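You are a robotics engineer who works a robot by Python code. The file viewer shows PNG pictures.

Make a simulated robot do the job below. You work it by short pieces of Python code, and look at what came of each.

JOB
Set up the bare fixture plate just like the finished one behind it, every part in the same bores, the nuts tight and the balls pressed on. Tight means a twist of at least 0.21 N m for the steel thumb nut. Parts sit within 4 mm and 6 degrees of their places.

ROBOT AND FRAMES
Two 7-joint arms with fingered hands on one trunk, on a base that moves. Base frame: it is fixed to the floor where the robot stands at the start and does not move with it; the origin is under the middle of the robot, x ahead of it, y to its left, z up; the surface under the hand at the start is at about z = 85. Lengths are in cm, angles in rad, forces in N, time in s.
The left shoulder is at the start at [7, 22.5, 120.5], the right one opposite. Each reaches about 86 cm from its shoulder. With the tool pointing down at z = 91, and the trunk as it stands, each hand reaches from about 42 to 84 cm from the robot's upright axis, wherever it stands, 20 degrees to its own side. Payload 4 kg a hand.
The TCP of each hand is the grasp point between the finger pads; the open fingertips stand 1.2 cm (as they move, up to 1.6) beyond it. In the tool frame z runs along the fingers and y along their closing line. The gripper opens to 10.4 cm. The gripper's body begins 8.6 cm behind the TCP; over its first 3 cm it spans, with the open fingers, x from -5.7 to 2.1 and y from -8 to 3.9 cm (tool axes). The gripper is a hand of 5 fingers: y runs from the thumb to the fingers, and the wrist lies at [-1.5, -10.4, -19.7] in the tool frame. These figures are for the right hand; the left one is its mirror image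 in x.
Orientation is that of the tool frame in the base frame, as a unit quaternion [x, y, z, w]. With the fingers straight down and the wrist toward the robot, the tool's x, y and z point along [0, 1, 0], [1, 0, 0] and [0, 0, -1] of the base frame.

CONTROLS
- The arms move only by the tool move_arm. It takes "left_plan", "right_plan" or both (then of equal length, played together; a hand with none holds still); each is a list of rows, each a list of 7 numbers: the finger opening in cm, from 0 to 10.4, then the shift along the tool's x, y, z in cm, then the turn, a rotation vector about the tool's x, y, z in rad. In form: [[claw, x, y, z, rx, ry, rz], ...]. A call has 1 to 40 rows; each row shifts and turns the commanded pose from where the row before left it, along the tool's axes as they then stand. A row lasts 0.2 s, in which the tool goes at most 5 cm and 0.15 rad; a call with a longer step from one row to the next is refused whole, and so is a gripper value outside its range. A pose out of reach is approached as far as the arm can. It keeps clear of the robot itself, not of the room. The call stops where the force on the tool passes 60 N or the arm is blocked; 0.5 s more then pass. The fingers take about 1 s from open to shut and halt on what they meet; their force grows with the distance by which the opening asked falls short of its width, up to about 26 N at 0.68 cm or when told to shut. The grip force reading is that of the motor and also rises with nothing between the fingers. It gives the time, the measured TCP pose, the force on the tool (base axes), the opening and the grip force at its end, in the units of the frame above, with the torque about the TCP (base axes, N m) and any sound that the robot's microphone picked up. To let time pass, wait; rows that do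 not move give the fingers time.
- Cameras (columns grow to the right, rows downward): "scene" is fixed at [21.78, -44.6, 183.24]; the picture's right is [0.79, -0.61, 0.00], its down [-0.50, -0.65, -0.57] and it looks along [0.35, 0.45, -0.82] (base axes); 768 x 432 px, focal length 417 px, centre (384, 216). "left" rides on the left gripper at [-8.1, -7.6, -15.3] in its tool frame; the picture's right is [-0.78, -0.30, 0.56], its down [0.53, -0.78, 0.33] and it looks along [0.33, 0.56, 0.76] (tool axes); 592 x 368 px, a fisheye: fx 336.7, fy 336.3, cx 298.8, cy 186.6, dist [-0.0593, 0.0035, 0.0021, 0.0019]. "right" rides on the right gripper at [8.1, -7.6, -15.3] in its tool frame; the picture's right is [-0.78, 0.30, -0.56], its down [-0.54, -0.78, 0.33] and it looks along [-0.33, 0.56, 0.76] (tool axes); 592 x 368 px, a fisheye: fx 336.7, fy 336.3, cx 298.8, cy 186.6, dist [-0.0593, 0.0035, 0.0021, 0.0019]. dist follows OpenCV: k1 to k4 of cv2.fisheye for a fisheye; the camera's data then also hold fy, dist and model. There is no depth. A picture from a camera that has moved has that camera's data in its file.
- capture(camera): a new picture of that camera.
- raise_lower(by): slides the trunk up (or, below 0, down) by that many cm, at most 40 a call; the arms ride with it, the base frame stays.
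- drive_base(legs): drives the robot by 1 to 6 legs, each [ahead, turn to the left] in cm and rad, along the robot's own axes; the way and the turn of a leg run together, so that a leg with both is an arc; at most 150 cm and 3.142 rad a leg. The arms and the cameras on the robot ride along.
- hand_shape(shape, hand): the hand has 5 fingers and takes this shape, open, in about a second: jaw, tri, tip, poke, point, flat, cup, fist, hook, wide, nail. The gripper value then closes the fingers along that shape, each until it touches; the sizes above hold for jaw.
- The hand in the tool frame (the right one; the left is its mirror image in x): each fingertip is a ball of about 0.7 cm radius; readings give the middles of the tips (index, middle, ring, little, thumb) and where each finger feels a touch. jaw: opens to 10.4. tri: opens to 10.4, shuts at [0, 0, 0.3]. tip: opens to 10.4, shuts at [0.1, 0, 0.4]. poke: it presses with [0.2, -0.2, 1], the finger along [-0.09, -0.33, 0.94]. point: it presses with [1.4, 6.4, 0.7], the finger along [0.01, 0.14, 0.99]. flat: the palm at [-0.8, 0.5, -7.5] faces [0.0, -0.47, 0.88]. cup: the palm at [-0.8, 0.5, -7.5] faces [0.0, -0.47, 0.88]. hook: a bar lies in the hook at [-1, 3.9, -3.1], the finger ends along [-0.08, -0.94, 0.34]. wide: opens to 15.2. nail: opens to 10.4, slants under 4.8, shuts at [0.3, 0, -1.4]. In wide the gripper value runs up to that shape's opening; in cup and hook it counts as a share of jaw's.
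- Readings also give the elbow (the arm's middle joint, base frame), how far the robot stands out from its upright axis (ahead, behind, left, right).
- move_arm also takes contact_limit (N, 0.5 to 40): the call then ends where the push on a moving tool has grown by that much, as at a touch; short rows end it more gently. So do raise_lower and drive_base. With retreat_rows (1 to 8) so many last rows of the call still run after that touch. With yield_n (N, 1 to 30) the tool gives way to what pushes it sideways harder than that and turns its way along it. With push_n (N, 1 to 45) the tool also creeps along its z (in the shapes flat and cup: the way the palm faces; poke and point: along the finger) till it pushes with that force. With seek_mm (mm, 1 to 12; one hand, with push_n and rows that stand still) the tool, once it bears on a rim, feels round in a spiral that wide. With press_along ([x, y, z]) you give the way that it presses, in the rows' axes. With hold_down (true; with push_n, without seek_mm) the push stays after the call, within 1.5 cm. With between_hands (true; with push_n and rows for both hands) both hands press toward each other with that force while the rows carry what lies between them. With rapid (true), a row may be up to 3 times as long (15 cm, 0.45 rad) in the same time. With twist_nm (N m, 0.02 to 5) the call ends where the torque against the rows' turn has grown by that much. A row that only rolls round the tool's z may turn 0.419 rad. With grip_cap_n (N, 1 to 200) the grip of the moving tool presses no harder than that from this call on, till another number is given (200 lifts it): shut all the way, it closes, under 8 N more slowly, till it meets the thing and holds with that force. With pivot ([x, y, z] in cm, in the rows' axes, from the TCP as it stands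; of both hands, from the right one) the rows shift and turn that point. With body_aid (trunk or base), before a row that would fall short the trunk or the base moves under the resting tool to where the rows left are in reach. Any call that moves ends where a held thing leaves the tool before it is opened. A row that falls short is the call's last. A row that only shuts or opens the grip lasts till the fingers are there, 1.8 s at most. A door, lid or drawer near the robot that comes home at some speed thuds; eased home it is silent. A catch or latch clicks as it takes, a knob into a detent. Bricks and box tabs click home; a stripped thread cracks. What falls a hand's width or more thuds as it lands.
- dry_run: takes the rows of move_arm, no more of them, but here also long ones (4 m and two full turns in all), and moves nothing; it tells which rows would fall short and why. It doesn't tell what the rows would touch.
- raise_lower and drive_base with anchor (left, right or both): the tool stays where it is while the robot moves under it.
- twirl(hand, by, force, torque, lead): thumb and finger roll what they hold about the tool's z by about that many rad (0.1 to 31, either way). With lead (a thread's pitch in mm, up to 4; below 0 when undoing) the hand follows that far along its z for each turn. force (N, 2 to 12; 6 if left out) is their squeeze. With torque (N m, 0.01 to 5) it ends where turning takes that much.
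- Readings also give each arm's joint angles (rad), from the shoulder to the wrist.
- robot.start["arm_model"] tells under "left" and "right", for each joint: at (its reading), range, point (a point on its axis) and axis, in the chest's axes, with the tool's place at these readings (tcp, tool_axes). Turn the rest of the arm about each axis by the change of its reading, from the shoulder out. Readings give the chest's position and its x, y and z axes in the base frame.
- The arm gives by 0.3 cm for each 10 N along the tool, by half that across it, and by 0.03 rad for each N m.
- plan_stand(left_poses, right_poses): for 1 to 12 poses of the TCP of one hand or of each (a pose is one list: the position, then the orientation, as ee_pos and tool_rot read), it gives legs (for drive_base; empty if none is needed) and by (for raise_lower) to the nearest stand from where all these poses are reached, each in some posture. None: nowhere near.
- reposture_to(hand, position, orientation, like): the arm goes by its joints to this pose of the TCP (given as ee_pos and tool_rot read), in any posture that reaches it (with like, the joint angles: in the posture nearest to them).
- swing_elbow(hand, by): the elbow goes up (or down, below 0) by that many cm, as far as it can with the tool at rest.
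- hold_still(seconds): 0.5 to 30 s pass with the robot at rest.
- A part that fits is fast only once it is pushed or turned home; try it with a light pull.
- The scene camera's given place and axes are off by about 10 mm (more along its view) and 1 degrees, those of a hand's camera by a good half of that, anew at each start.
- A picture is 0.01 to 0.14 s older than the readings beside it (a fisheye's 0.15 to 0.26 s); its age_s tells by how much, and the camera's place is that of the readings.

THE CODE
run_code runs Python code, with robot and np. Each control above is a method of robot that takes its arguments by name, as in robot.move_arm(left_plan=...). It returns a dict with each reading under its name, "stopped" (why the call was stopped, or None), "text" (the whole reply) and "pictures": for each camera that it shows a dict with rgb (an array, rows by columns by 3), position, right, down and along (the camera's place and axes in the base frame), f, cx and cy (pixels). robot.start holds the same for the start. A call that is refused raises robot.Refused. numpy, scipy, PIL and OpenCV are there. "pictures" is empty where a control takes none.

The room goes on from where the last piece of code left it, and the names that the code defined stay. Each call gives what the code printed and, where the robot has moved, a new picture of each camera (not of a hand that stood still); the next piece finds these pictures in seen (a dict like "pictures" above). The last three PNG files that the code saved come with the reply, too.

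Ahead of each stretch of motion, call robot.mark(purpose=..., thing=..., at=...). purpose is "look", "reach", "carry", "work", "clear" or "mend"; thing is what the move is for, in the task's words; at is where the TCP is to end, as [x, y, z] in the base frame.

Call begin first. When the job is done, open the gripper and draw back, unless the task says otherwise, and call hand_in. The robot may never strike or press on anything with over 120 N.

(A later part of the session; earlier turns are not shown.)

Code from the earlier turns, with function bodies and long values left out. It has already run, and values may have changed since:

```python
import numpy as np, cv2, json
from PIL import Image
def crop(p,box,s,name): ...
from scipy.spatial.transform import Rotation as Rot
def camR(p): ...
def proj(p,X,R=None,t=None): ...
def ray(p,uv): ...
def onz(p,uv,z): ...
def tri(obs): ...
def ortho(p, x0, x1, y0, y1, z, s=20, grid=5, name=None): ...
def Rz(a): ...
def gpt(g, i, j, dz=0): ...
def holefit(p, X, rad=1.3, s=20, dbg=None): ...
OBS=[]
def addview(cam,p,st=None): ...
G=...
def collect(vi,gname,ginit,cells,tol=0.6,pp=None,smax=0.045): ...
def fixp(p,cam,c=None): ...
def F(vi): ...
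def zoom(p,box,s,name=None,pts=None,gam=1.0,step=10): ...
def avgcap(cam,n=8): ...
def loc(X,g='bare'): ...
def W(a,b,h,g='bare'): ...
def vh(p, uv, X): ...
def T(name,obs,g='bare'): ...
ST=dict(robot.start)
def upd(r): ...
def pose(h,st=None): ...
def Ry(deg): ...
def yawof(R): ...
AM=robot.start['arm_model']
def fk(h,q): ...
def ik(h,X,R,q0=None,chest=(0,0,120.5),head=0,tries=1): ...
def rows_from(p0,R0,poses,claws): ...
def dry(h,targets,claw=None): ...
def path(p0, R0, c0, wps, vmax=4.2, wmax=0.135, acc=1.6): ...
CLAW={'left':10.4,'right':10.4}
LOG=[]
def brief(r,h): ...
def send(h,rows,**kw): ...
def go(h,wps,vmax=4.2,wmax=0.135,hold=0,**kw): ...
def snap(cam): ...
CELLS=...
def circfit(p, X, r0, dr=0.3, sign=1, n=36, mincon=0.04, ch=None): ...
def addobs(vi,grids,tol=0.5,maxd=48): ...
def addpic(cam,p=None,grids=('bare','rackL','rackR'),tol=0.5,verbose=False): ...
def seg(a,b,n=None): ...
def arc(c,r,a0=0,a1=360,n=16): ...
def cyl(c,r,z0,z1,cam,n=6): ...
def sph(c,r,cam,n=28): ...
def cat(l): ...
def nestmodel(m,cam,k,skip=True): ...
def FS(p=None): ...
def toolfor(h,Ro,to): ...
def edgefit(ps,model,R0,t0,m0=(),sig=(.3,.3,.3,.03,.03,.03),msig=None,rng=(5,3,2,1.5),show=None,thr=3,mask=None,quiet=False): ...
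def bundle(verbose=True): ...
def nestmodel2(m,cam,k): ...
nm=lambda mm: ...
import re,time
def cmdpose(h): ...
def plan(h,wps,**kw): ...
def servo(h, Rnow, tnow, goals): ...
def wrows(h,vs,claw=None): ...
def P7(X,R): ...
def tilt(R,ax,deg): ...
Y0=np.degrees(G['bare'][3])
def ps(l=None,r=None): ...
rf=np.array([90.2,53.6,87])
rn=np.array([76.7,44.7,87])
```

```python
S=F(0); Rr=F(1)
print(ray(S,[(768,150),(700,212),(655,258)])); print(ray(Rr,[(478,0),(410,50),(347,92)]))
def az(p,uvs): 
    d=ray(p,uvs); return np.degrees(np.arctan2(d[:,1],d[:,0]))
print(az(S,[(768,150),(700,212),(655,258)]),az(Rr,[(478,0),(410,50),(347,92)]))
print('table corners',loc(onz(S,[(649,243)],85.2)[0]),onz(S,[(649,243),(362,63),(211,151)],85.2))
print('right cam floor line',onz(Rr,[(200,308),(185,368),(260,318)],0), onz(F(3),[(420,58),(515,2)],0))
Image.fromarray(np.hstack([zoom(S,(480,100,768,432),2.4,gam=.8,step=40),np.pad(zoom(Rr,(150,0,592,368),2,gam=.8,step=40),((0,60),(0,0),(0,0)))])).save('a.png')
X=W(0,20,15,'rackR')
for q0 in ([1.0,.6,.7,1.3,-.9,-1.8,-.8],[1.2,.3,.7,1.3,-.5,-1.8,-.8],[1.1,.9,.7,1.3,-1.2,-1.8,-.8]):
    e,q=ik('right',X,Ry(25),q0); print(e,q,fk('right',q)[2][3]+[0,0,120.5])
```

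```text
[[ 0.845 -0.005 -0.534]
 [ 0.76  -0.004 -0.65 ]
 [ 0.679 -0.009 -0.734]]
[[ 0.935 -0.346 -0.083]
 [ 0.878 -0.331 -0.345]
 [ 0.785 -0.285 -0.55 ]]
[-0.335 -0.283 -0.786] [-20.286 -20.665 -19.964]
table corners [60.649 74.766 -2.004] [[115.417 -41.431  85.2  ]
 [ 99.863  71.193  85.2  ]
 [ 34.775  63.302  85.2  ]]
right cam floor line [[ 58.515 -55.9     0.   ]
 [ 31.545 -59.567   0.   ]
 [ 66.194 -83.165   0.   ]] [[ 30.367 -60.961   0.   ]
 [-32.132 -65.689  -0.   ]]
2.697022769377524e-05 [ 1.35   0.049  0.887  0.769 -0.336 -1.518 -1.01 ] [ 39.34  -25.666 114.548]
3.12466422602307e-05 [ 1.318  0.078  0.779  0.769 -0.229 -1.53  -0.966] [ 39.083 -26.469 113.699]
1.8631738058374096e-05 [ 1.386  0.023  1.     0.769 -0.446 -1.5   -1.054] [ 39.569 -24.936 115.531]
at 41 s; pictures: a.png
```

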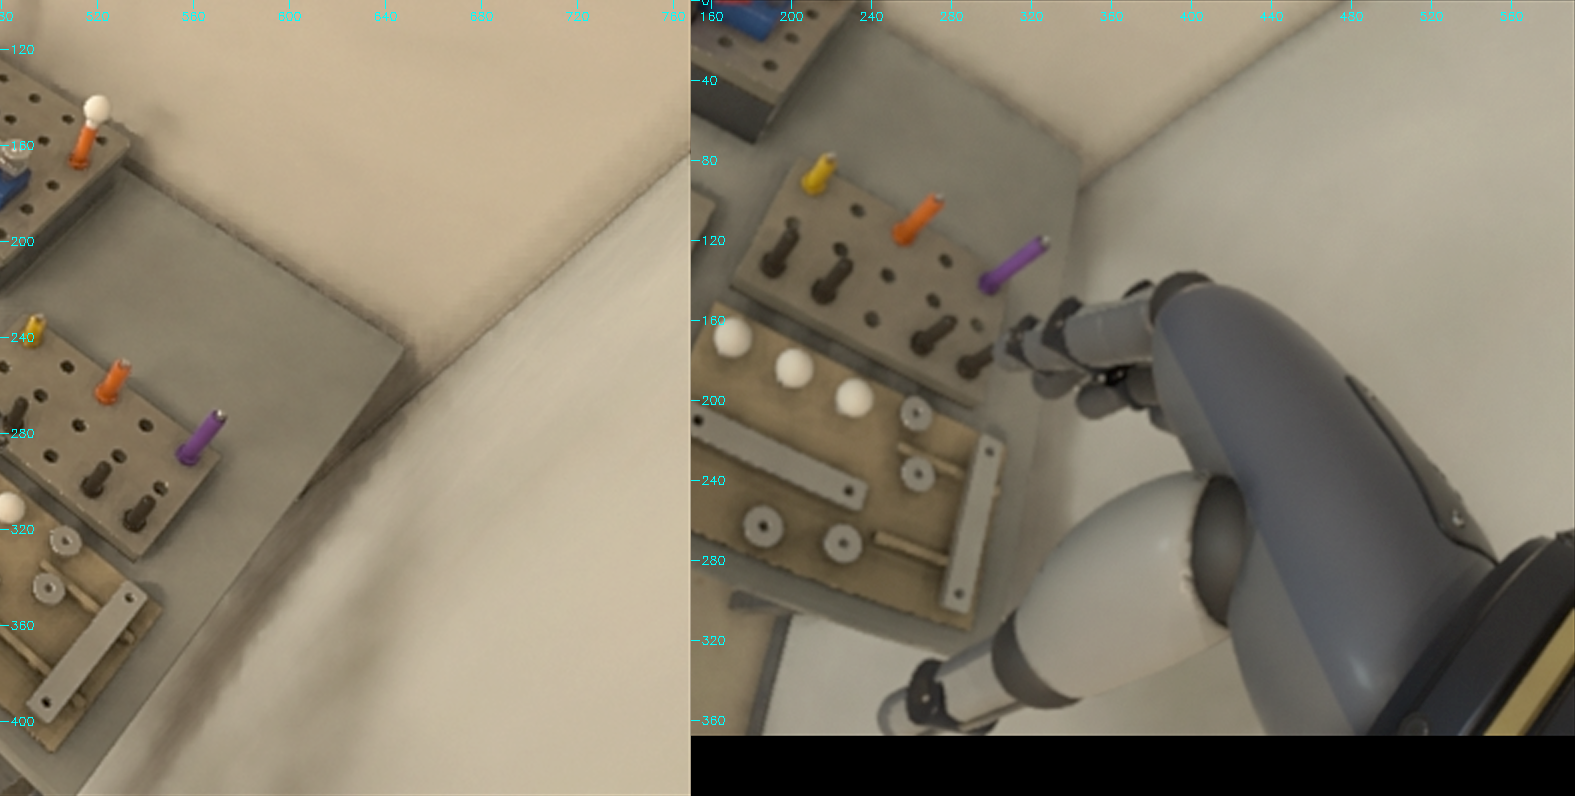

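```python
Y0=np.degrees(G['bare'][3])
RP={'pin4':(W(0,20,4.6,'rackR'),15),'pin0':(W(0,0,4.6,'rackR'),30),'purple':(W(10,20,7,'rackR'),5),'yellow':(W(10,0,3,'rackR'),20),
 't20':(W(10,0,4.6),55),'t05':(W(0,25,4.6),90),'t25':(W(10,25,4.6),90),'strapA':(W(4.6,50.7,-1),Y0),'strapB':(W(6,68.5,0),Y0-90),'nut0':(W(-.9,51.5,-.5),10),'nut3':(W(13.2,61,-.5),0),
 'sBlue':(W(5,25,5),Y0),'sGreen':(W(10,5,4),Y0+90),'nGn':(W(3.4,5,6),60),'nGf':(W(16.6,5,6),60),'nBl':(W(5,18.4,7),45),'nBr':(W(5,31.6,7),30),'tY':(W(0,15,3),60),'tP':(W(20,15,7),40),'tPb':(W(20,15,16),40),'tO':(W(15,35,5),20),'tYb':(W(0,15,14),60)}
LP={'rn':(rn,30),'rg':(W(10,5,3.4),Y0),'rb':(W(5,25,4.6),Y0-90)}
for B in ([9.5,6,0],[12,7,0]):
    o=[]
    for h,D in (('right',RP),('left',LP)):
        for k,(X,y) in D.items():
            t=robot.plan_stand(**{h+'_poses':[P7(X-np.array(B),Ry(y))]})
            e,q=ik(h,X-np.array(B),Ry(y),[1.0,.6,.7,1.3,-.9,-1.8,-.8] if h=='right' else [1,.6,-.7,1.3,.9,-1.8,.8])
            print(B,k,t['text'].replace('\n',' '),'| ik %.2f'%e,q.round(2))
```

```text
[9.5, 6, 0] pin4 legs: [[0.0, -1.571], [7.5, 0.0], [0.0, 1.571]] by: 0.0 | ik 0.00 [ 0.98 -0.01  0.92  1.28 -0.19 -1.61 -1.08]
[9.5, 6, 0] pin0 legs: [] by: 0.0 | ik 0.00 [ 0.78 -0.36  0.66  1.61 -0.16 -1.73 -1.04]
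[9.5, 6, 0] purple legs: [[0.0, -0.785], [10.61, 0.0], [0.0, 0.785]] by: 0.0 | ik 0.00 [ 1.2   0.07  0.89  0.79 -0.37 -1.27 -0.77]
[9.5, 6, 0] yellow legs: [[7.5, 0.0]] by: 0.0 | ik 0.00 [ 0.97 -0.31  0.71  1.15 -0.29 -1.37 -0.81]
[9.5, 6, 0] t20 legs: [] by: 0.0 | ik 0.00 [ 0.53 -0.38 -0.71  1.55  0.17 -1.54 -0.09]
[9.5, 6, 0] t05 legs: [] by: 0.0 | ik 0.00 [ 0.35  0.11 -0.28  2.1   0.93 -1.99 -0.75]
[9.5, 6, 0] t25 legs: [] by: 0.0 | ik 0.00 [ 0.55 -0.05 -0.17  1.7   0.76 -1.99 -0.98]
[9.5, 6, 0] strapA legs: [] by: 0.0 | ik 0.00 [ 0.39 -0.38  0.73  2.1  -0.05 -1.72 -0.91]
[9.5, 6, 0] strapB legs: [] by: 0.0 | ik 0.00 [ 0.66 -0.21  0.76  1.67 -0.98 -1.44  0.53]
[9.5, 6, 0] nut0 legs: [] by: 0.0 | ik 0.00 [ 0.35 -0.38  0.83  2.24  0.04 -1.85 -1.03]
[9.5, 6, 0] nut3 legs: [] by: 0.0 | ik 0.00 [ 0.72 -0.2   0.9   1.66 -0.18 -1.55 -0.89]
[9.5, 6, 0] sBlue legs: [] by: 0.0 | ik 0.00 [ 0.09 -0.38 -0.34  2.23 -0.42 -1.75 -0.08]
[9.5, 6, 0] sGreen legs: [] by: 0.0 | ik 0.00 [ 0.61 -0.38 -0.43  1.4   0.56 -1.77 -0.93]
[9.5, 6, 0] nGn legs: [] by: 0.0 | ik 0.00 [ 0.3  -0.38 -0.64  1.9   0.1  -1.76 -0.3 ]
[9.5, 6, 0] nGf legs: [] by: 0.0 | ik 0.00 [ 0.66 -0.38 -0.48  1.4   0.28 -1.55 -0.36]
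[9.5, 6, 0] nBl legs: [] by: 0.0 | ik 0.00 [ 0.23 -0.38 -0.32  2.14 -0.01 -1.89 -0.46]
[9.5, 6, 0] nBr legs: [] by: 0.0 | ik 0.00 [ 0.27 -0.38  0.06  2.27 -0.05 -1.96 -0.62]
[9.5, 6, 0] tY legs: [] by: 0.0 | ik 0.00 [ 0.05 -0.38 -0.39  2.17  0.07 -1.85 -0.66]
[9.5, 6, 0] tP legs: [] by: 0.0 | ik 0.00 [ 0.62 -0.38 -0.25  1.52  0.04 -1.61 -0.3 ]
[9.5, 6, 0] tPb legs: [] by: 0.0 | ik 0.00 [ 0.81 -0.38 -0.26  1.54  0.1  -1.79 -0.21]
[9.5, 6, 0] tO legs: [] by: 0.0 | ik 0.00 [ 0.46 -0.38  0.19  1.91 -0.14 -1.72 -0.55]
[9.5, 6, 0] tYb legs: [] by: 0.0 | ik 0.00 [ 0.62 -0.01 -0.64  2.23  0.64 -1.99  0.11]
[9.5, 6, 0] rn legs: [[7.5, 0.0]] by: 0.0 | ik 0.00 [ 0.85  0.71 -0.75  1.28  0.49 -1.25  0.9 ]
[9.5, 6, 0] rg legs: [] by: 0.0 | ik 0.00 [ 0.65  0.68 -0.91  2.24  0.37 -1.74  1.16]
[9.5, 6, 0] rb legs: [] by: 0.0 | ik 0.00 [ 0.84  0.31 -0.97  1.83  1.09 -1.37 -0.26]
[12, 7, 0] pin4 legs: [] by: -10.0 | ik 0.00 [ 0.95 -0.01  0.94  1.37 -0.17 -1.68 -1.12]
[12, 7, 0] pin0 legs: [] by: 0.0 | ik 0.00 [ 0.74 -0.37  0.66  1.71 -0.14 -1.79 -1.06]
[12, 7, 0] purple legs: [[0.0, -0.785], [10.61, 0.0], [0.0, 0.785]] by: 0.0 | ik 0.00 [ 1.14  0.04  0.89  0.95 -0.33 -1.36 -0.82]
[12, 7, 0] yellow legs: [[7.5, 0.0]] by: 0.0 | ik 0.00 [ 0.9  -0.32  0.69  1.29 -0.26 -1.45 -0.84]
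[12, 7, 0] t20 legs: [] by: 0.0 | ik 0.00 [ 0.44 -0.38 -0.72  1.67  0.12 -1.6  -0.11]
[12, 7, 0] t05 legs: [] by: 0.0 | ik 0.00 [ 0.29  0.16 -0.28  2.19  0.96 -1.99 -0.71]
[12, 7, 0] t25 legs: [] by: 0.0 | ik 0.00 [ 0.5   0.02 -0.21  1.81  0.84 -1.99 -0.91]
[12, 7, 0] strapA legs: [] by: 0.0 | ik 0.00 [ 0.36 -0.38  0.77  2.17 -0.01 -1.76 -0.95]
[12, 7, 0] strapB legs: [] by: 0.0 | ik 0.00 [ 0.64 -0.22  0.81  1.75 -0.95 -1.43  0.46]
[12, 7, 0] nut0 legs: [] by: 0.0 | ik 0.00 [ 0.34 -0.38  0.91  2.3   0.08 -1.9  -1.08]
[12, 7, 0] nut3 legs: [] by: 0.0 | ik 0.00 [ 0.69 -0.2   0.93  1.73 -0.15 -1.6  -0.94]
[12, 7, 0] sBlue legs: [] by: 0.0 | ik 0.00 [ 0.02 -0.38 -0.35  2.32 -0.44 -1.76 -0.11]
[12, 7, 0] sGreen legs: [] by: 0.0 | ik 0.00 [ 0.52 -0.38 -0.44  1.53  0.52 -1.83 -0.92]
[12, 7, 0] nGn legs: [] by: 0.0 | ik 0.00 [ 0.22 -0.38 -0.67  2.    0.06 -1.8  -0.32]
[12, 7, 0] nGf legs: [] by: 0.0 | ik 0.00 [ 0.58 -0.38 -0.48  1.53  0.24 -1.61 -0.36]
[12, 7, 0] nBl legs: [] by: 0.0 | ik 0.00 [ 0.16 -0.38 -0.34  2.23 -0.03 -1.93 -0.48]
[12, 7, 0] nBr legs: [] by: 0.0 | ik 0.00 [ 0.21 -0.14 -0.06  2.36  0.17 -1.99 -0.36]
[12, 7, 0] tY legs: [] by: 0.0 | ik 0.00 [-0.02 -0.35 -0.42  2.26  0.07 -1.87 -0.66]
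[12, 7, 0] tP legs: [] by: 0.0 | ik 0.00 [ 0.54 -0.38 -0.26  1.65  0.02 -1.66 -0.32]
[12, 7, 0] tPb legs: [] by: 0.0 | ik 0.00 [ 0.75 -0.38 -0.27  1.67  0.08 -1.86 -0.22]
[12, 7, 0] tO legs: [] by: 0.0 | ik 0.00 [ 0.4  -0.38  0.19  2.01 -0.13 -1.77 -0.58]
[12, 7, 0] tYb legs: [] by: 0.0 | ik 0.00 [ 0.63  0.06 -0.69  2.33  0.7  -1.99  0.22]
[12, 7, 0] rn legs: [] by: 0.0 | ik 0.00 [ 0.79  0.75 -0.74  1.42  0.48 -1.3   0.96]
[12, 7, 0] rg legs: [] by: 0.0 | ik 0.00 [ 0.63  0.67 -0.94  2.31  0.33 -1.8   1.21]
[12, 7, 0] rb legs: [] by: 0.0 | ik 0.00 [ 0.83  0.31 -1.01  1.9   1.06 -1.36 -0.18]
at 41 s; pictures: scene
```

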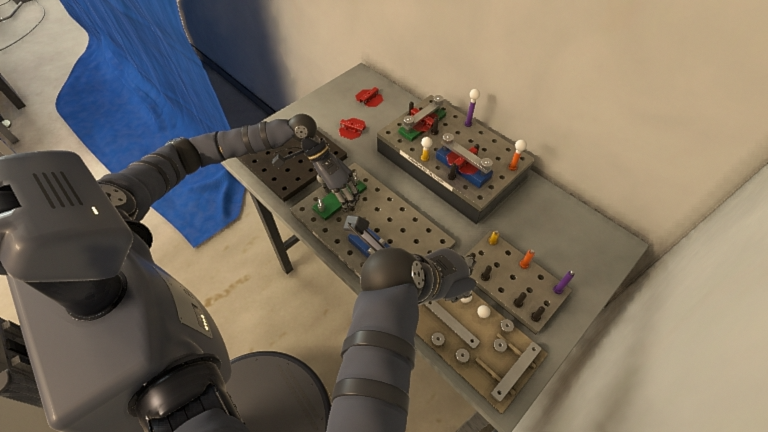

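```python
q0=np.array(ST['right_joint angles'])
def sweep(q0,q1,base,head):
    for t in np.linspace(0,1,9):
        q=q0+(q1-q0)*t; p,R,pts=fk('right',q); f=lambda x:Rz(head)@x+np.r_[base,120.3]
        wall=lambda X:(X[1]-(-53+0.13*(X[0]-58.5)))*0.99
        print('%.2f'%t,'elbow',f(pts[3]).round(0),'%.0f'%wall(f(pts[3])),'wrist',f(pts[5]).round(0),'%.0f'%wall(f(pts[5])),'tcp',f(p).round(0),'%.0f'%wall(f(p)))
Xrel=np.array([60,-36,112.])
e,q1=ik('right',Xrel,Ry(15),[1.15,.4,.8,1.4,-.6,-1.75,-.9]); print(e,q1)
sweep(q0,q1,[10,7],np.radians(35))
print(onz(F(0),[(195,245),(55,105),(245,200)],0))
Image.fromarray(np.hstack([zoom(F(3),(440,0,592,220),3,gam=.6,step=20),zoom(F(10),(440,0,592,220),3,gam=.6,step=20),zoom(F(12),(440,0,592,220),3,gam=.6,step=20)])).save('a.png')
zoom(seen['scene'],(0,140,380,432),3,'b.png',gam=.7,step=40,pts=[[x,0,z] for x in (0,10,20) for z in (30,60,85,100,120)])
```

```text
9.395439655380591e-05 [ 0.999  0.441  0.091  1.571  0.577 -1.987 -0.232]
0.00 elbow [ 47. -25. 142.] 30 wrist [ 55.   5. 139.] 58 tcp [ 63.  13. 120.] 64
0.12 elbow [ 47. -30. 136.] 24 wrist [ 58.  -1. 142.] 51 tcp [ 68.   6. 123.] 57
0.25 elbow [ 47. -33. 129.] 21 wrist [ 61.  -8. 142.] 44 tcp [ 73.  -0. 125.] 50
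0.38 elbow [ 49. -34. 122.] 20 wrist [ 63. -13. 140.] 39 tcp [ 77.  -5. 123.] 45
0.50 elbow [ 51. -31. 115.] 22 wrist [ 66. -15. 137.] 36 tcp [ 80.  -8. 120.] 42
0.62 elbow [ 53. -27. 110.] 27 wrist [ 70. -15. 133.] 37 tcp [ 81.  -7. 116.] 43
0.75 elbow [ 56. -20. 106.] 33 wrist [ 72. -11. 131.] 40 tcp [ 82.  -3. 113.] 47
0.88 elbow [ 57. -13. 105.] 40 wrist [ 74.  -5. 130.] 45 tcp [ 82.   4. 111.] 53
1.00 elbow [ 58.  -4. 106.] 48 wrist [ 74.   3. 132.] 53 tcp [ 80.  12. 112.] 62
[[ 11.976 100.485   0.   ]
 [-17.68  256.51    0.   ]
 [ 45.254 111.008   0.   ]]
at 41 s; pictures: a.png, b.png
```

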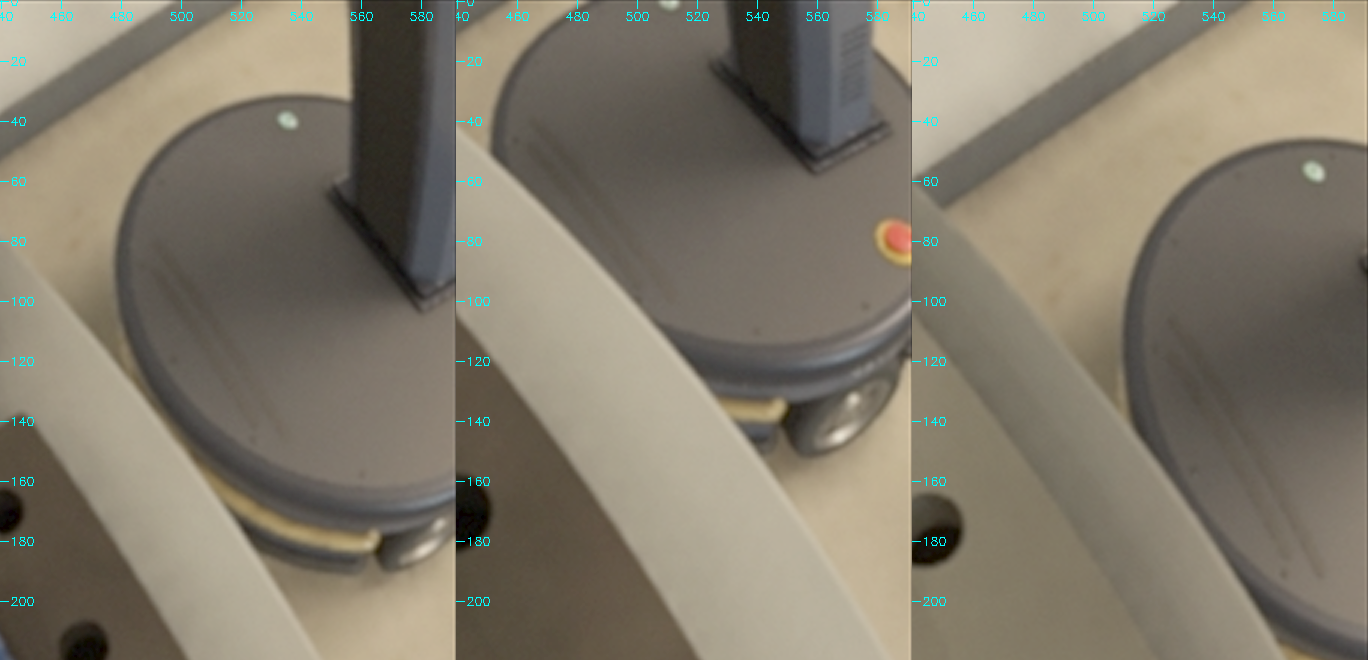

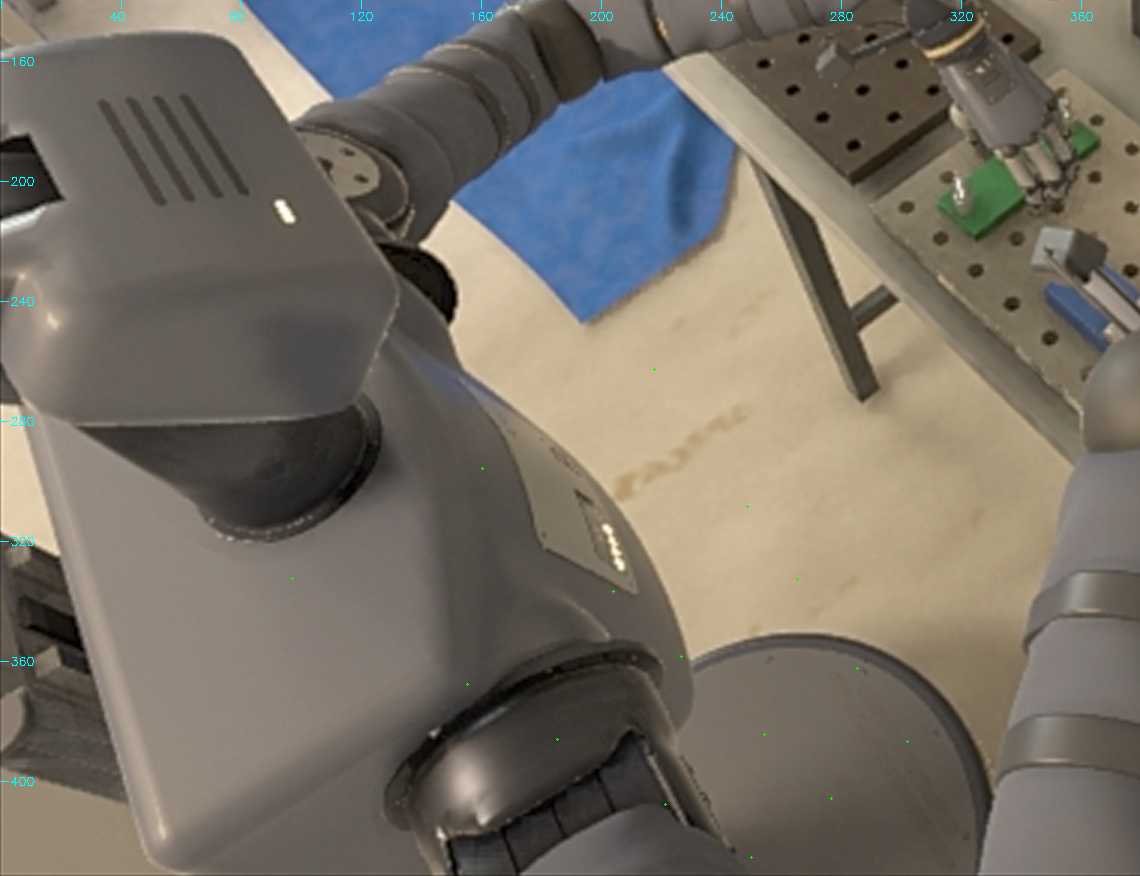

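```python
p,R=cmdpose('left')
robot.mark(purpose='clear',thing='green nest',at=[57,41,106])
r=go('left',[(p+[0,0,11],R,7.2,5),(np.array([57,41,106.]),Ry(25),5)])
vL=addpic('left',snap('left'))
robot.mark(purpose='reach',thing='black pin',at=W(0,20,4.6,'rackR').tolist())
r=upd(robot.drive_base(legs=[[0,np.radians(30)],[12.7,0]])); print(r['text'])
print(fk('right',[1.321,0.593,0.714,1.806,-0.901,-1.911,-0.773])[:2])
```

```text
cmd-meas [-0.12  0.11 -0.58]
left t44.9 pos [ 57.12  40.94 105.99] loc [ 13.62 -14.52  18.79] yaw 25.16 tilt [ 0.25 -0.03] F [-0.5, 0.2, 0.1] M [0.0, -0.02, -0.01] open 4.99 gf 0.0  left joints allow a turn about the tool's z of: [2.269, -2.443]
view 14 {'bare': 4, 'rackL': 17, 'rackR': 0}
d [0.065 0.097 0.05  0.002 0.002 0.011]
clock: 47.8
left_ee_pos: [39.43, 70.19, 106.2]
left_tool_rot: [0.299, 0.954, 0.003, 0.001]
left_ft_force: [-0.3, 0.3, 0.7]
left_moment: [0.01, -0.02, -0.01]
left_opening: 4.98
left_gripper_force: 0.0
left_shape: jaw
left_fingertips: [[-0.68, 3.18, 0.34], [1.07, 3.23, 0.42], [2.71, 3.33, 0.13], [4.26, 3.54, -1.23], [-0.01, -3.28, 0.31]]
left_joint angles: [1.018, 1.089, -0.67, 1.796, 0.869, -1.607, 0.864]
left_elbow: [3.91, 61.47, 113.04]
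right_ee_pos: [63.28, 7.18, 119.59]
right_tool_rot: [0.499, 0.867, 0.001, 0.0]
right_ft_force: [-1.2, -1.0, 0.6]
right_moment: [0.01, -0.05, -0.01]
right_opening: 10.21
right_gripper_force: 0.0
right_shape: tri
right_fingertips: [[0.8, 5.76, 0.32], [-0.86, 5.91, 0.41], [-2.38, -0.67, -5.5], [-3.65, -0.77, -6.03], [-0.03, -6.0, 0.22]]
right_joint angles: [-0.159, 2.267, 0.532, 2.122, 1.803, -1.011, 0.932]
right_elbow: [45.19, -28.73, 141.86]
trunk travel left (down, up): [-69.8, 24.2]
robot x, y, heading: [10.52, 6.38, 0.522]
stands out: [62.6, 27.0, 58.9, 55.2]
chest position: [10.57, 6.24, 120.25]
chest axes: [[0.8654, 0.5011, 0.0026], [-0.5011, 0.8654, -0.0002], [-0.0023, -0.0012, 1.0]]
(array([ 26.478, -69.019,   3.39 ]), array([[ 0.898,  0.414, -0.15 ],
       [ 0.376, -0.898, -0.228],
       [-0.229,  0.148, -0.962]]))
at 48 s; pictures: scene, right, left
```

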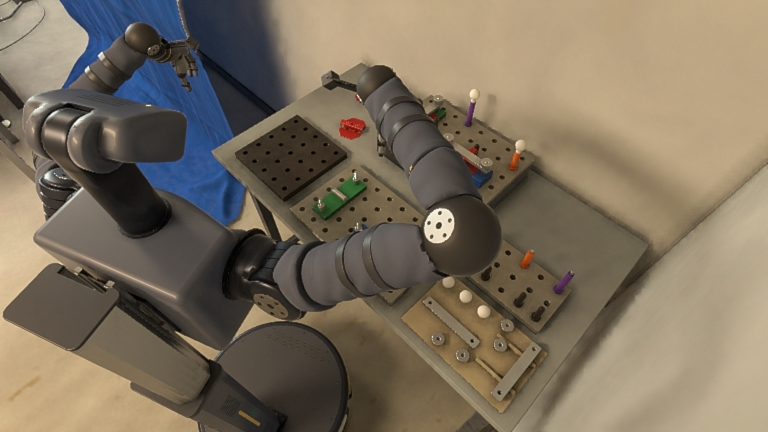

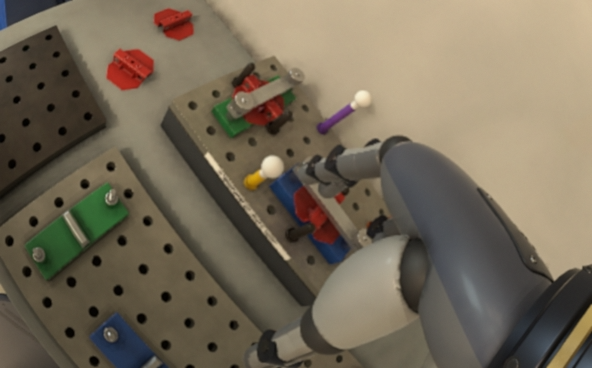

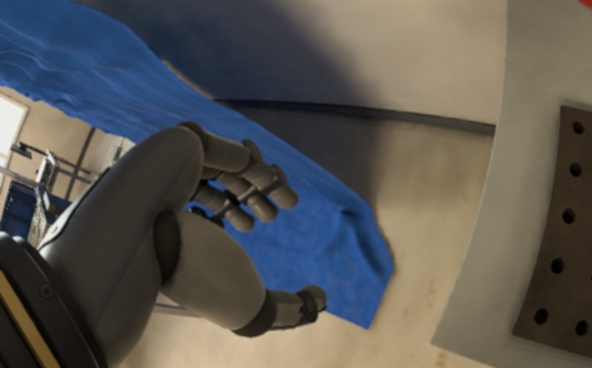

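```python
import itertools
qL=np.array([1.321,0.593,-0.714,1.806,0.901,-1.911,0.773])
for s in itertools.product((1,-1),repeat=4):
    q=qL*np.array([1,1,s[0],1,s[1],s[2],s[3]]); p,R,_=fk('right',q)
    if np.linalg.norm(p-[57.3,-18.8,-4.4])<2: print(s,p,R[:,2])
pr=snap('right'); vR=addview('right',pr); addobs(vR,('bare','rackL','model'),tol=.8,maxd=70); bundle()
zoom(F(vR),(90,0,310,150),6,'a.png',gam=.75,step=20)
zoom(F(14),(0,0,592,368),2,'b.png',gam=.75,step=40)
zoom(F(vR),(230,140,400,280),7,'c.png',gam=.75,step=20)
```

```text
(1, 1, 1, 1) [ 57.327 -18.81   -4.472] [-0.001 -0.    -1.   ]
view 15 {'bare': 23, 'rackL': 7, 'model': 12}
view 0 scene 51 rms px 0.09 
view 1 right 32 rms px 0.09 [ 0.092  0.08  -0.188  0.     0.002 -0.001]
view 2 left 30 rms px 0.10 [ 0.068  0.083  0.103 -0.003  0.001  0.   ]
view 3 left 23 rms px 0.09 [-0.062  0.01   0.039  0.001  0.    -0.006]
view 4 left 9 rms px 0.11 [ 0.001 -0.087  0.027  0.001 -0.001 -0.   ]
view 5 left 14 rms px 0.09 [-0.02  -0.021  0.148 -0.     0.001  0.001]
view 6 left 11 rms px 0.09 [-0.019 -0.066 -0.01   0.001 -0.002  0.   ]
view 7 left 11 rms px 0.09 [-0.017 -0.065 -0.01   0.001 -0.002  0.   ]
view 10 left 9 rms px 0.09 [-0.047  0.013 -0.103  0.    -0.001 -0.001]
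view 11 left 9 rms px 0.08 [ 0.084  0.019 -0.028 -0.001  0.    -0.001]
view 12 left 10 rms px 0.07 [-0.073 -0.011 -0.038 -0.    -0.001  0.   ]
view 13 left 8 rms px 0.06 [ 0.069  0.026 -0.138 -0.002  0.001 -0.   ]
view 14 left 21 rms px 0.08 [0.076 0.157 0.02  0.002 0.002 0.011]
view 15 right 42 rms px 0.11 [-0.064 -0.162  0.52  -0.001 -0.001  0.   ]
scene [-0.278 -0.469  0.576 -0.004  0.002 -0.001] [0.228 0.197 0.094 0.002 0.002 0.002]
left [ 0.512  0.089 -0.14   0.002 -0.003  0.006] [0.067 0.08  0.07  0.002 0.001 0.002]
right [ 0.445 -0.857  0.376 -0.006  0.003 -0.002] [0.121 0.154 0.336 0.002 0.002 0.002]
bare [45.548 24.786 87.208] 7.51 [0.051 0.064 0.079 0.002]
model [79.733 29.319 93.226] 7.53 [0.061 0.049 0.096 0.002]
rackL [45.292 34.355 87.216] 7.47 [0.056 0.064 0.081 0.002]
rackR [ 70.69  -16.785  87.221] 7.47 [0.101 0.049 0.089 0.003]
at 48 s; pictures: a.png, b.png, c.png
```

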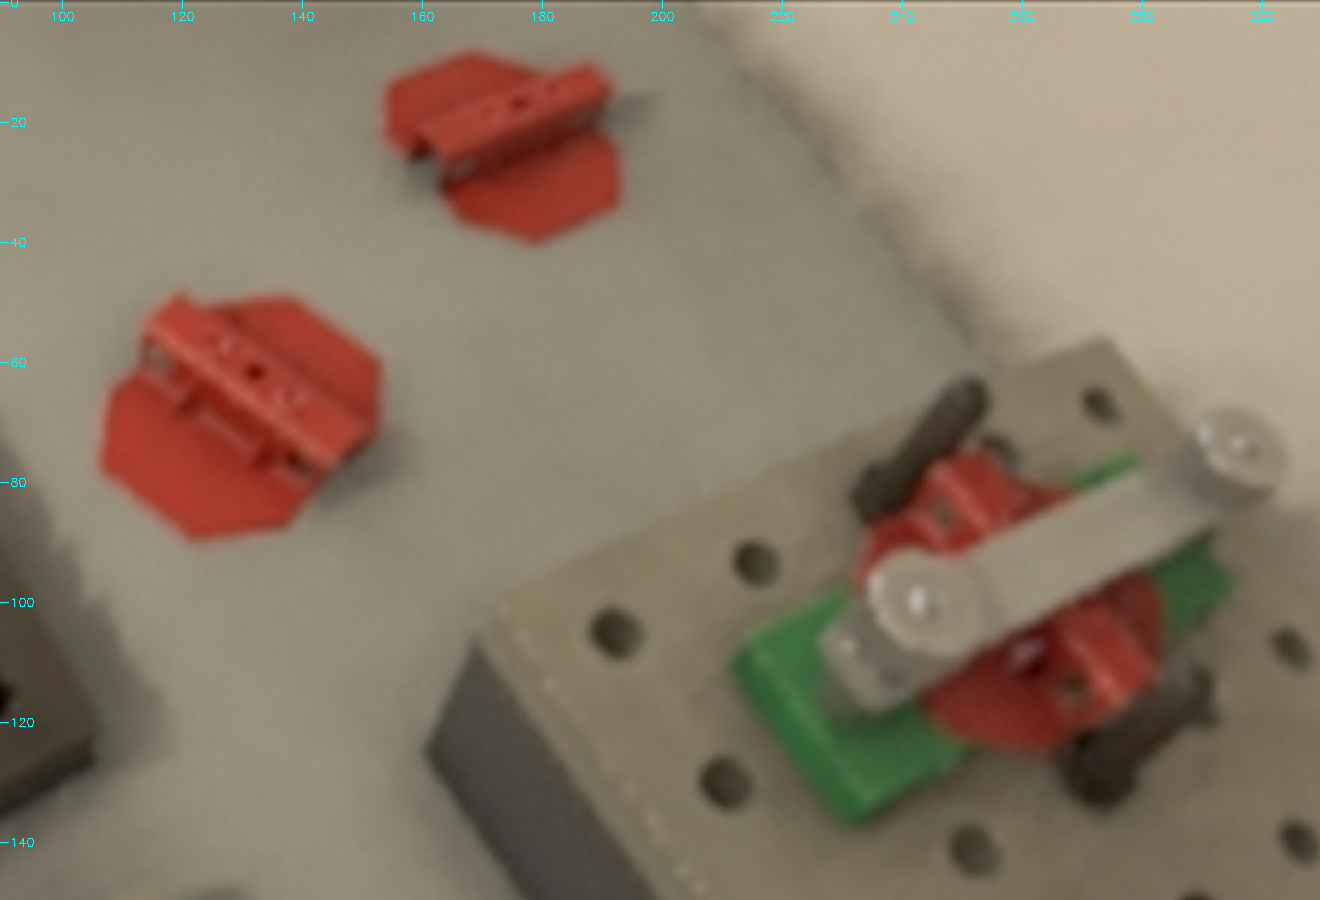

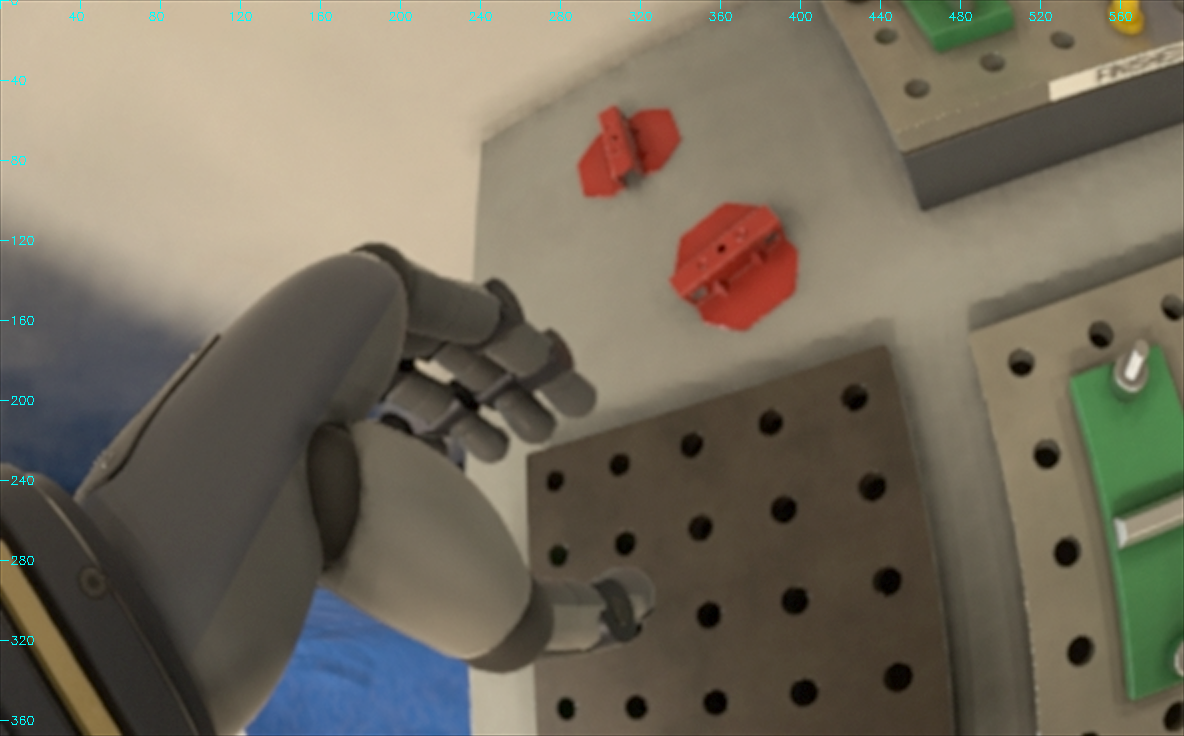

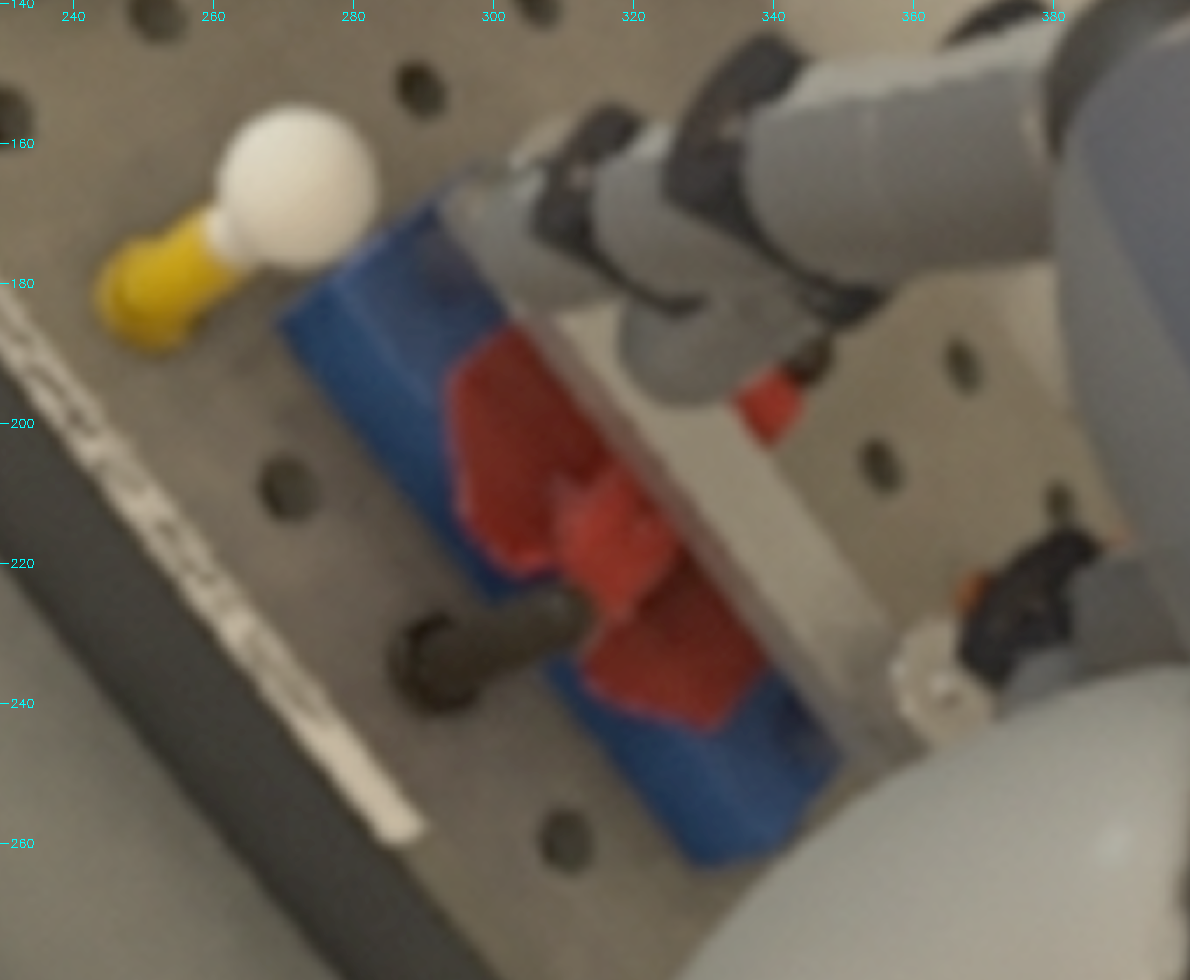

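```python
OBS[:]=[o for o in OBS if o[0] not in (14,15,3)]; bundle(False)
bx,by,bh=ST['robot x, y, heading']
Xrel=np.array([58,-36,110.]); e,q1=ik('right',Xrel,Ry(10),[1.2,.7,-.7,1.5,.9,-1.75,.8]); print(e,q1)
sweep(np.array(ST['right_joint angles']),q1,[bx,by],bh)
Xw=Rz(bh)@Xrel+[bx,by,0]; Rw=Rz(bh)@Ry(10); print(Xw)
```

```text
2.351512145678585e-05 [ 1.052  0.996 -0.538  1.701  1.144 -1.547  0.255]
0.00 elbow [ 45. -28. 142.] 26 wrist [ 55.   1. 139.] 54 tcp [ 63.   7. 120.] 59
0.12 elbow [ 43. -33. 138.] 22 wrist [ 58.  -5. 140.] 47 tcp [ 68.   1. 121.] 53
0.25 elbow [ 43. -36. 133.] 19 wrist [ 60. -11. 140.] 42 tcp [ 71.  -4. 121.] 47
0.38 elbow [ 44. -38. 128.] 17 wrist [ 62. -15. 138.] 37 tcp [ 73.  -8. 120.] 43
0.50 elbow [ 45. -38. 123.] 17 wrist [ 64. -17. 135.] 35 tcp [ 75.  -9. 117.] 41
0.62 elbow [ 47. -36. 119.] 18 wrist [ 67. -17. 133.] 35 tcp [ 77.  -9. 114.] 41
0.75 elbow [ 50. -33. 115.] 20 wrist [ 69. -14. 130.] 37 tcp [ 78.  -6. 111.] 44
0.88 elbow [ 53. -29. 113.] 24 wrist [ 71. -10. 129.] 41 tcp [ 79.  -1. 110.] 48
1.00 elbow [ 56. -25. 112.] 28 wrist [ 72.  -4. 130.] 47 tcp [ 79.   4. 110.] 54
[ 78.746   4.094 110.   ]
at 48 s; pictures: none, as the robot has not moved
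```

```python
r=upd(robot.reposture_to(hand='right',position=Xw.tolist(),orientation=Rot.from_matrix(Rw).as_quat().tolist(),like=q1.tolist())); brief(r,'right'); print(ST['right_joint angles'],ST['right_elbow'],ST['stands out'])
if not r['stopped'] and ST['right_joint angles'][1]<1.3 and ST['stands out'][3]<60:
    r=upd(robot.drive_base(legs=[[0,-bh+0.02]])); brief(r,'right'); brief(r,'left'); print(ST['robot x, y, heading'],ST['right_elbow'],ST['stands out'])
```

```text
right t50.9 pos [ 78.8    4.16 109.8 ] loc [30.31 24.76 22.6 ] yaw 39.84 tilt [0.05 0.1 ] F [-0.3, -0.2, -1.0] M [-0.01, -0.01, 0.01] open 10.21 gf 0.1  
[1.051, 1.005, -0.538, 1.716, 1.15, -1.55, 0.267] [56.41, -24.87, 112.52] [65.5, 27.0, 58.9, 57.6]
right t52.8 pos [ 69.55 -27.8  110.12] loc [16.96 55.24 22.92] yaw 11.45 tilt [0. 0.] F [0.5, 1.0, -0.7] M [-0.03, 0.0, -0.04] open 10.21 gf 0.0  
left t52.8 pos [ 66.53  49.21 106.04] loc [ 24.03 -21.51  18.84] yaw 26.82 tilt [0.16 0.04] F [-0.6, 0.8, 0.1] M [-0.01, -0.01, -0.02] open 4.98 gf 0.1  
[10.92, 6.32, 0.031] [36.66, -42.62, 112.68] [65.5, 27.0, 59.0, 57.5]
at 53 s; pictures: scene, right, left
```

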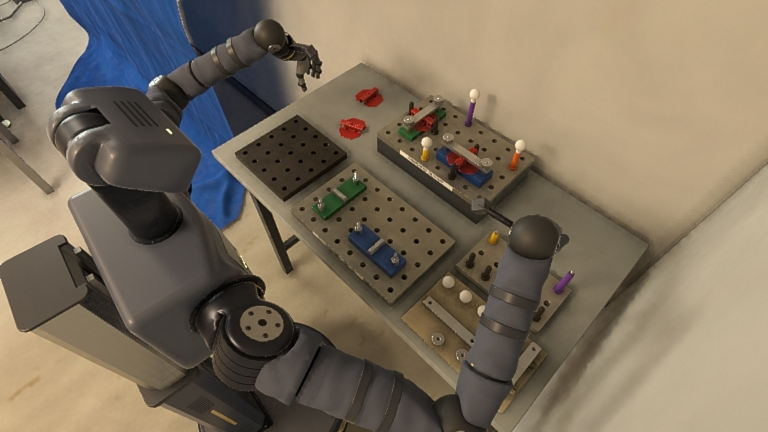

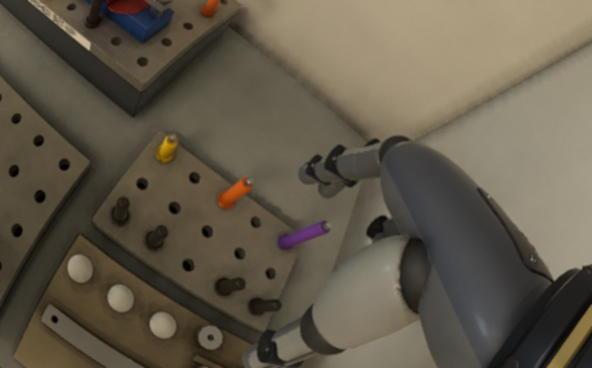

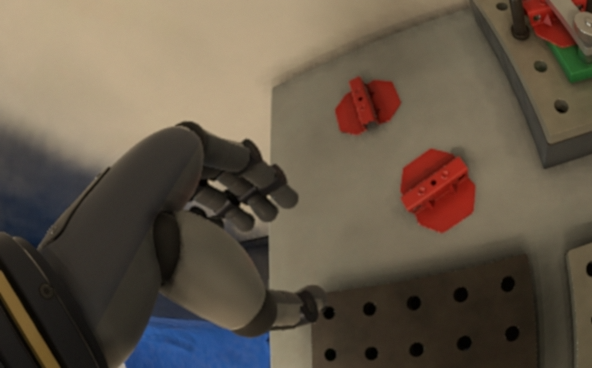

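```python
def still(cam):
    robot.capture(camera=cam); time.sleep(0.25); return robot.capture(camera=cam)['pictures'][cam]
CELLS['rackR']=[(i,j) for i in range(3) for j in range(5)]
v16=addview('right',still('right')); addobs(v16,('bare','rackR','model'),tol=.9,maxd=60)
v17=addview('left',still('left')); addobs(v17,('bare','rackL','model'),tol=.9,maxd=60)
v18=addview('scene',still('scene')); addobs(v18,('bare','rackL','rackR'),tol=.5)
bundle()
def chest(): return np.array(ST['chest position']),ST['robot x, y, heading'][2]
def wallgap(X): return (X[1]-(-53+0.13*(X[0]-58.5)))*0.99
def sim(h,poses,verbose=True):
    c,hd=chest(); q=np.array(ST[h+'_joint angles']); rg=np.array(AM[h]['range']); out=[]
    for X,R in poses:
        Xc=Rz(hd).T@(X-c); Rc=Rz(hd).T@R
        for it in range(4):
            def e(x): p,Q,_=fk(h,x); return np.r_[p-Xc,20*Rot.from_matrix(Q@Rc.T).as_rotvec()]
            e0=e(q); J=np.array([(e(q+1e-5*np.eye(7)[k])-e0)/1e-5 for k in range(7)]).T
            q=np.clip(q-J.T@np.linalg.solve(J@J.T+.01*np.eye(6),e0),rg[:,0],rg[:,1])
        pts=fk(h,q)[2]; out.append((q.copy(),Rz(hd)@pts[3]+c,Rz(hd)@pts[5]+c,np.linalg.norm(e(q))))
    if verbose: print('end q',q.round(2),'elbow',out[-1][1].round(1),'min wall gap elbow %.1f wrist %.1f'%(min(wallgap(o[1]) for o in out),min(wallgap(o[2]) for o in out)),'err %.2f'%max(o[3] for o in out))
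    return out
p,R=pose('right')
for y in (-20,0,15):
    sim('right',path(p,R,4,[(W(0,20,12,'rackR'),Ry(y),4),(W(0,20,4.6,'rackR'),Ry(y),4)])[0])
```

```text
view 16 {'bare': 6, 'rackR': 8, 'model': 5}
view 17 {'bare': 0, 'rackL': 9, 'model': 2}
view 18 {'bare': 20, 'rackL': 7, 'rackR': 1}
view 0 scene 51 rms px 0.09 
view 1 right 32 rms px 0.09 [-0.01  -0.037 -0.024 -0.001 -0.    -0.001]
view 2 left 30 rms px 0.09 [ 0.038  0.058  0.132 -0.003  0.002  0.   ]
view 4 left 9 rms px 0.11 [ 0.    -0.074  0.042  0.002 -0.001 -0.001]
view 5 left 14 rms px 0.09 [-0.023 -0.008  0.163  0.001  0.001  0.001]
view 6 left 11 rms px 0.09 [-0.014 -0.037 -0.021  0.002 -0.001  0.   ]
view 7 left 11 rms px 0.09 [-0.013 -0.036 -0.021  0.002 -0.001  0.   ]
view 10 left 9 rms px 0.09 [-0.068  0.02  -0.08   0.    -0.    -0.001]
view 11 left 9 rms px 0.07 [ 0.065  0.03  -0.004 -0.001  0.    -0.001]
view 12 left 10 rms px 0.07 [-0.066 -0.028 -0.031  0.    -0.001  0.   ]
view 13 left 8 rms px 0.05 [ 0.078  0.013 -0.132 -0.001  0.001 -0.001]
view 16 right 19 rms px 0.07 [0.017 0.027 0.026 0.    0.001 0.001]
view 17 left 11 rms px 0.07 [ 0.022  0.065  0.031 -0.005 -0.     0.002]
view 18 scene 28 rms px 0.07 
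scene [-0.465 -0.561  0.544 -0.005  0.003  0.001] [0.209 0.148 0.087 0.001 0.002 0.002]
left [ 0.509  0.125 -0.157  0.002 -0.003  0.007] [0.061 0.076 0.07  0.002 0.001 0.002]
right [ 0.4   -0.471  0.165 -0.003  0.007  0.002] [0.115 0.109 0.112 0.002 0.002 0.003]
bare [45.547 24.809 87.208] 7.39 [0.042 0.064 0.079 0.002]
model [79.798 29.289 93.137] 7.41 [0.056 0.048 0.094 0.002]
rackL [45.306 34.386 87.208] 7.37 [0.045 0.066 0.082 0.002]
rackR [ 70.604 -16.816  87.223] 7.39 [0.093 0.047 0.088 0.002]
end q [ 0.72  1.   -0.62  1.54  0.73 -1.23  0.71] elbow [ 33.1 -42.5 107.4] min wall gap elbow 12.7 wrist 17.8 err 0.00
end q [ 0.7   1.03 -0.56  1.47  0.99 -1.09  0.25] elbow [ 32.3 -43.1 107.7] min wall gap elbow 12.5 wrist 14.2 err 0.00
end q [ 0.71  1.01 -0.53  1.37  1.2  -1.09 -0.15] elbow [ 32.7 -42.9 107.7] min wall gap elbow 12.6 wrist 11.4 err 0.00
at 53 s; pictures: none, as the robot has not moved
```

```python
sv=dict(ST); ST.update({k:robot.start[k] for k in ('left_joint angles','chest position','robot x, y, heading')})
sim('left',path(*pose('left',robot.start),4,[(np.array([54.16,40.66,99.91]),Ry(-82.55),4)])[0]); print(LOG[0]['left_joint angles'],LOG[0]['left_elbow']); ST.update(sv)
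def pinmodel(m,cam,k):
    r,H,rc,hc=m
    d=np.degrees(np.arctan2(cam[1],cam[0]))
    return cat([cyl([0,0],r,1.6,H-.9,cam,14),arc([0,0,0],rc,d-80,d+80,12),arc([0,0,hc],rc,d+70,d+120,4),arc([0,0,hc],rc,d-120,d-70,4),arc([0,0,H-.25],r*.8,d+130,d+230,8)])
PM={}
for n,(a,b,m) in dict(p0=(0,0,[.65,5.5,1.05,.5]),p1=(0,5,[.65,5.5,1.05,.5]),p3=(0,15,[.65,5.5,1.05,.5]),ye=(10,0,[.75,4,1.05,.5]),ora=(10,10,[.75,6,1.05,.5]),pu=(10,20,[.75,8.7,1.05,.5])).items():
    _,_,PM[n]=edgefit([F(16),F(1),F(0),F(2)][:4 if n in('p1','ye') else 3] if n!='p0' else [F(16),F(1),F(2)],pinmodel,np.eye(3),W(a,b,0,'rackR'),m,sig=(.03,.03,.001,.002,.002,.0001),msig=[.1,.3,.1,.2],rng=(3,2,1.5),show={'p1':'a.png','ora':'b.png'}.get(n))
zoom(F(16),(95,120,345,345),5.5,'c.png',gam=.7,step=20)
```

```text
end q [ 0.97  0.93 -0.51  1.18  1.67 -1.79 -1.29] elbow [ 24.8  48.4 110.3] min wall gap elbow 95.8 wrist 75.1 err 0.00
[0.997, 0.962, -0.583, 1.185, 1.719, -1.751, -1.295] [24.46, 48.94, 110.93]
fit dx [ 0.012 -0.001  0.   ] deg [-0.058  0.022  0.   ] m [0.69  5.59  1.095 0.638] | sd [0.011 0.008 0.001] [0.102 0.108 0.006] n [50, 56, 56] med px 0.13
fit dx [ 0.017 -0.012  0.   ] deg [-0.038  0.032 -0.   ] m [0.693 5.536 1.092 0.573] | sd [0.012 0.008 0.001] [0.101 0.108 0.006] n [50, 56, 54, 56] med px 0.13
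fit dx [-0.003 -0.004  0.   ] deg [-0.028  0.004  0.   ] m [0.696 5.547 1.081 0.599] | sd [0.014 0.01  0.001] [0.105 0.109 0.006] n [50, 56, 55] med px 0.14
fit dx [-0.001  0.049  0.   ] deg [-0.056 -0.017 -0.   ] m [0.797 3.827 1.007 0.732] | sd [0.013 0.008 0.001] [0.111 0.113 0.006] n [48, 55, 56, 56] med px 0.14
fit dx [-0.02   0.039 -0.   ] deg [-0.099 -0.009  0.   ] m [0.776 5.949 1.076 0.605] | sd [0.019 0.009 0.001] [0.105 0.113 0.006] n [53, 55, 56] med px 0.19
fit dx [ 0.006 -0.008 -0.   ] deg [-0.024  0.028 -0.   ] m [0.774 8.828 1.14  0.499] | sd [0.017 0.011 0.001] [0.094 0.107 0.006] n [51, 56, 55] med px 0.13
at 53 s; pictures: a.png, b.png, c.png
```

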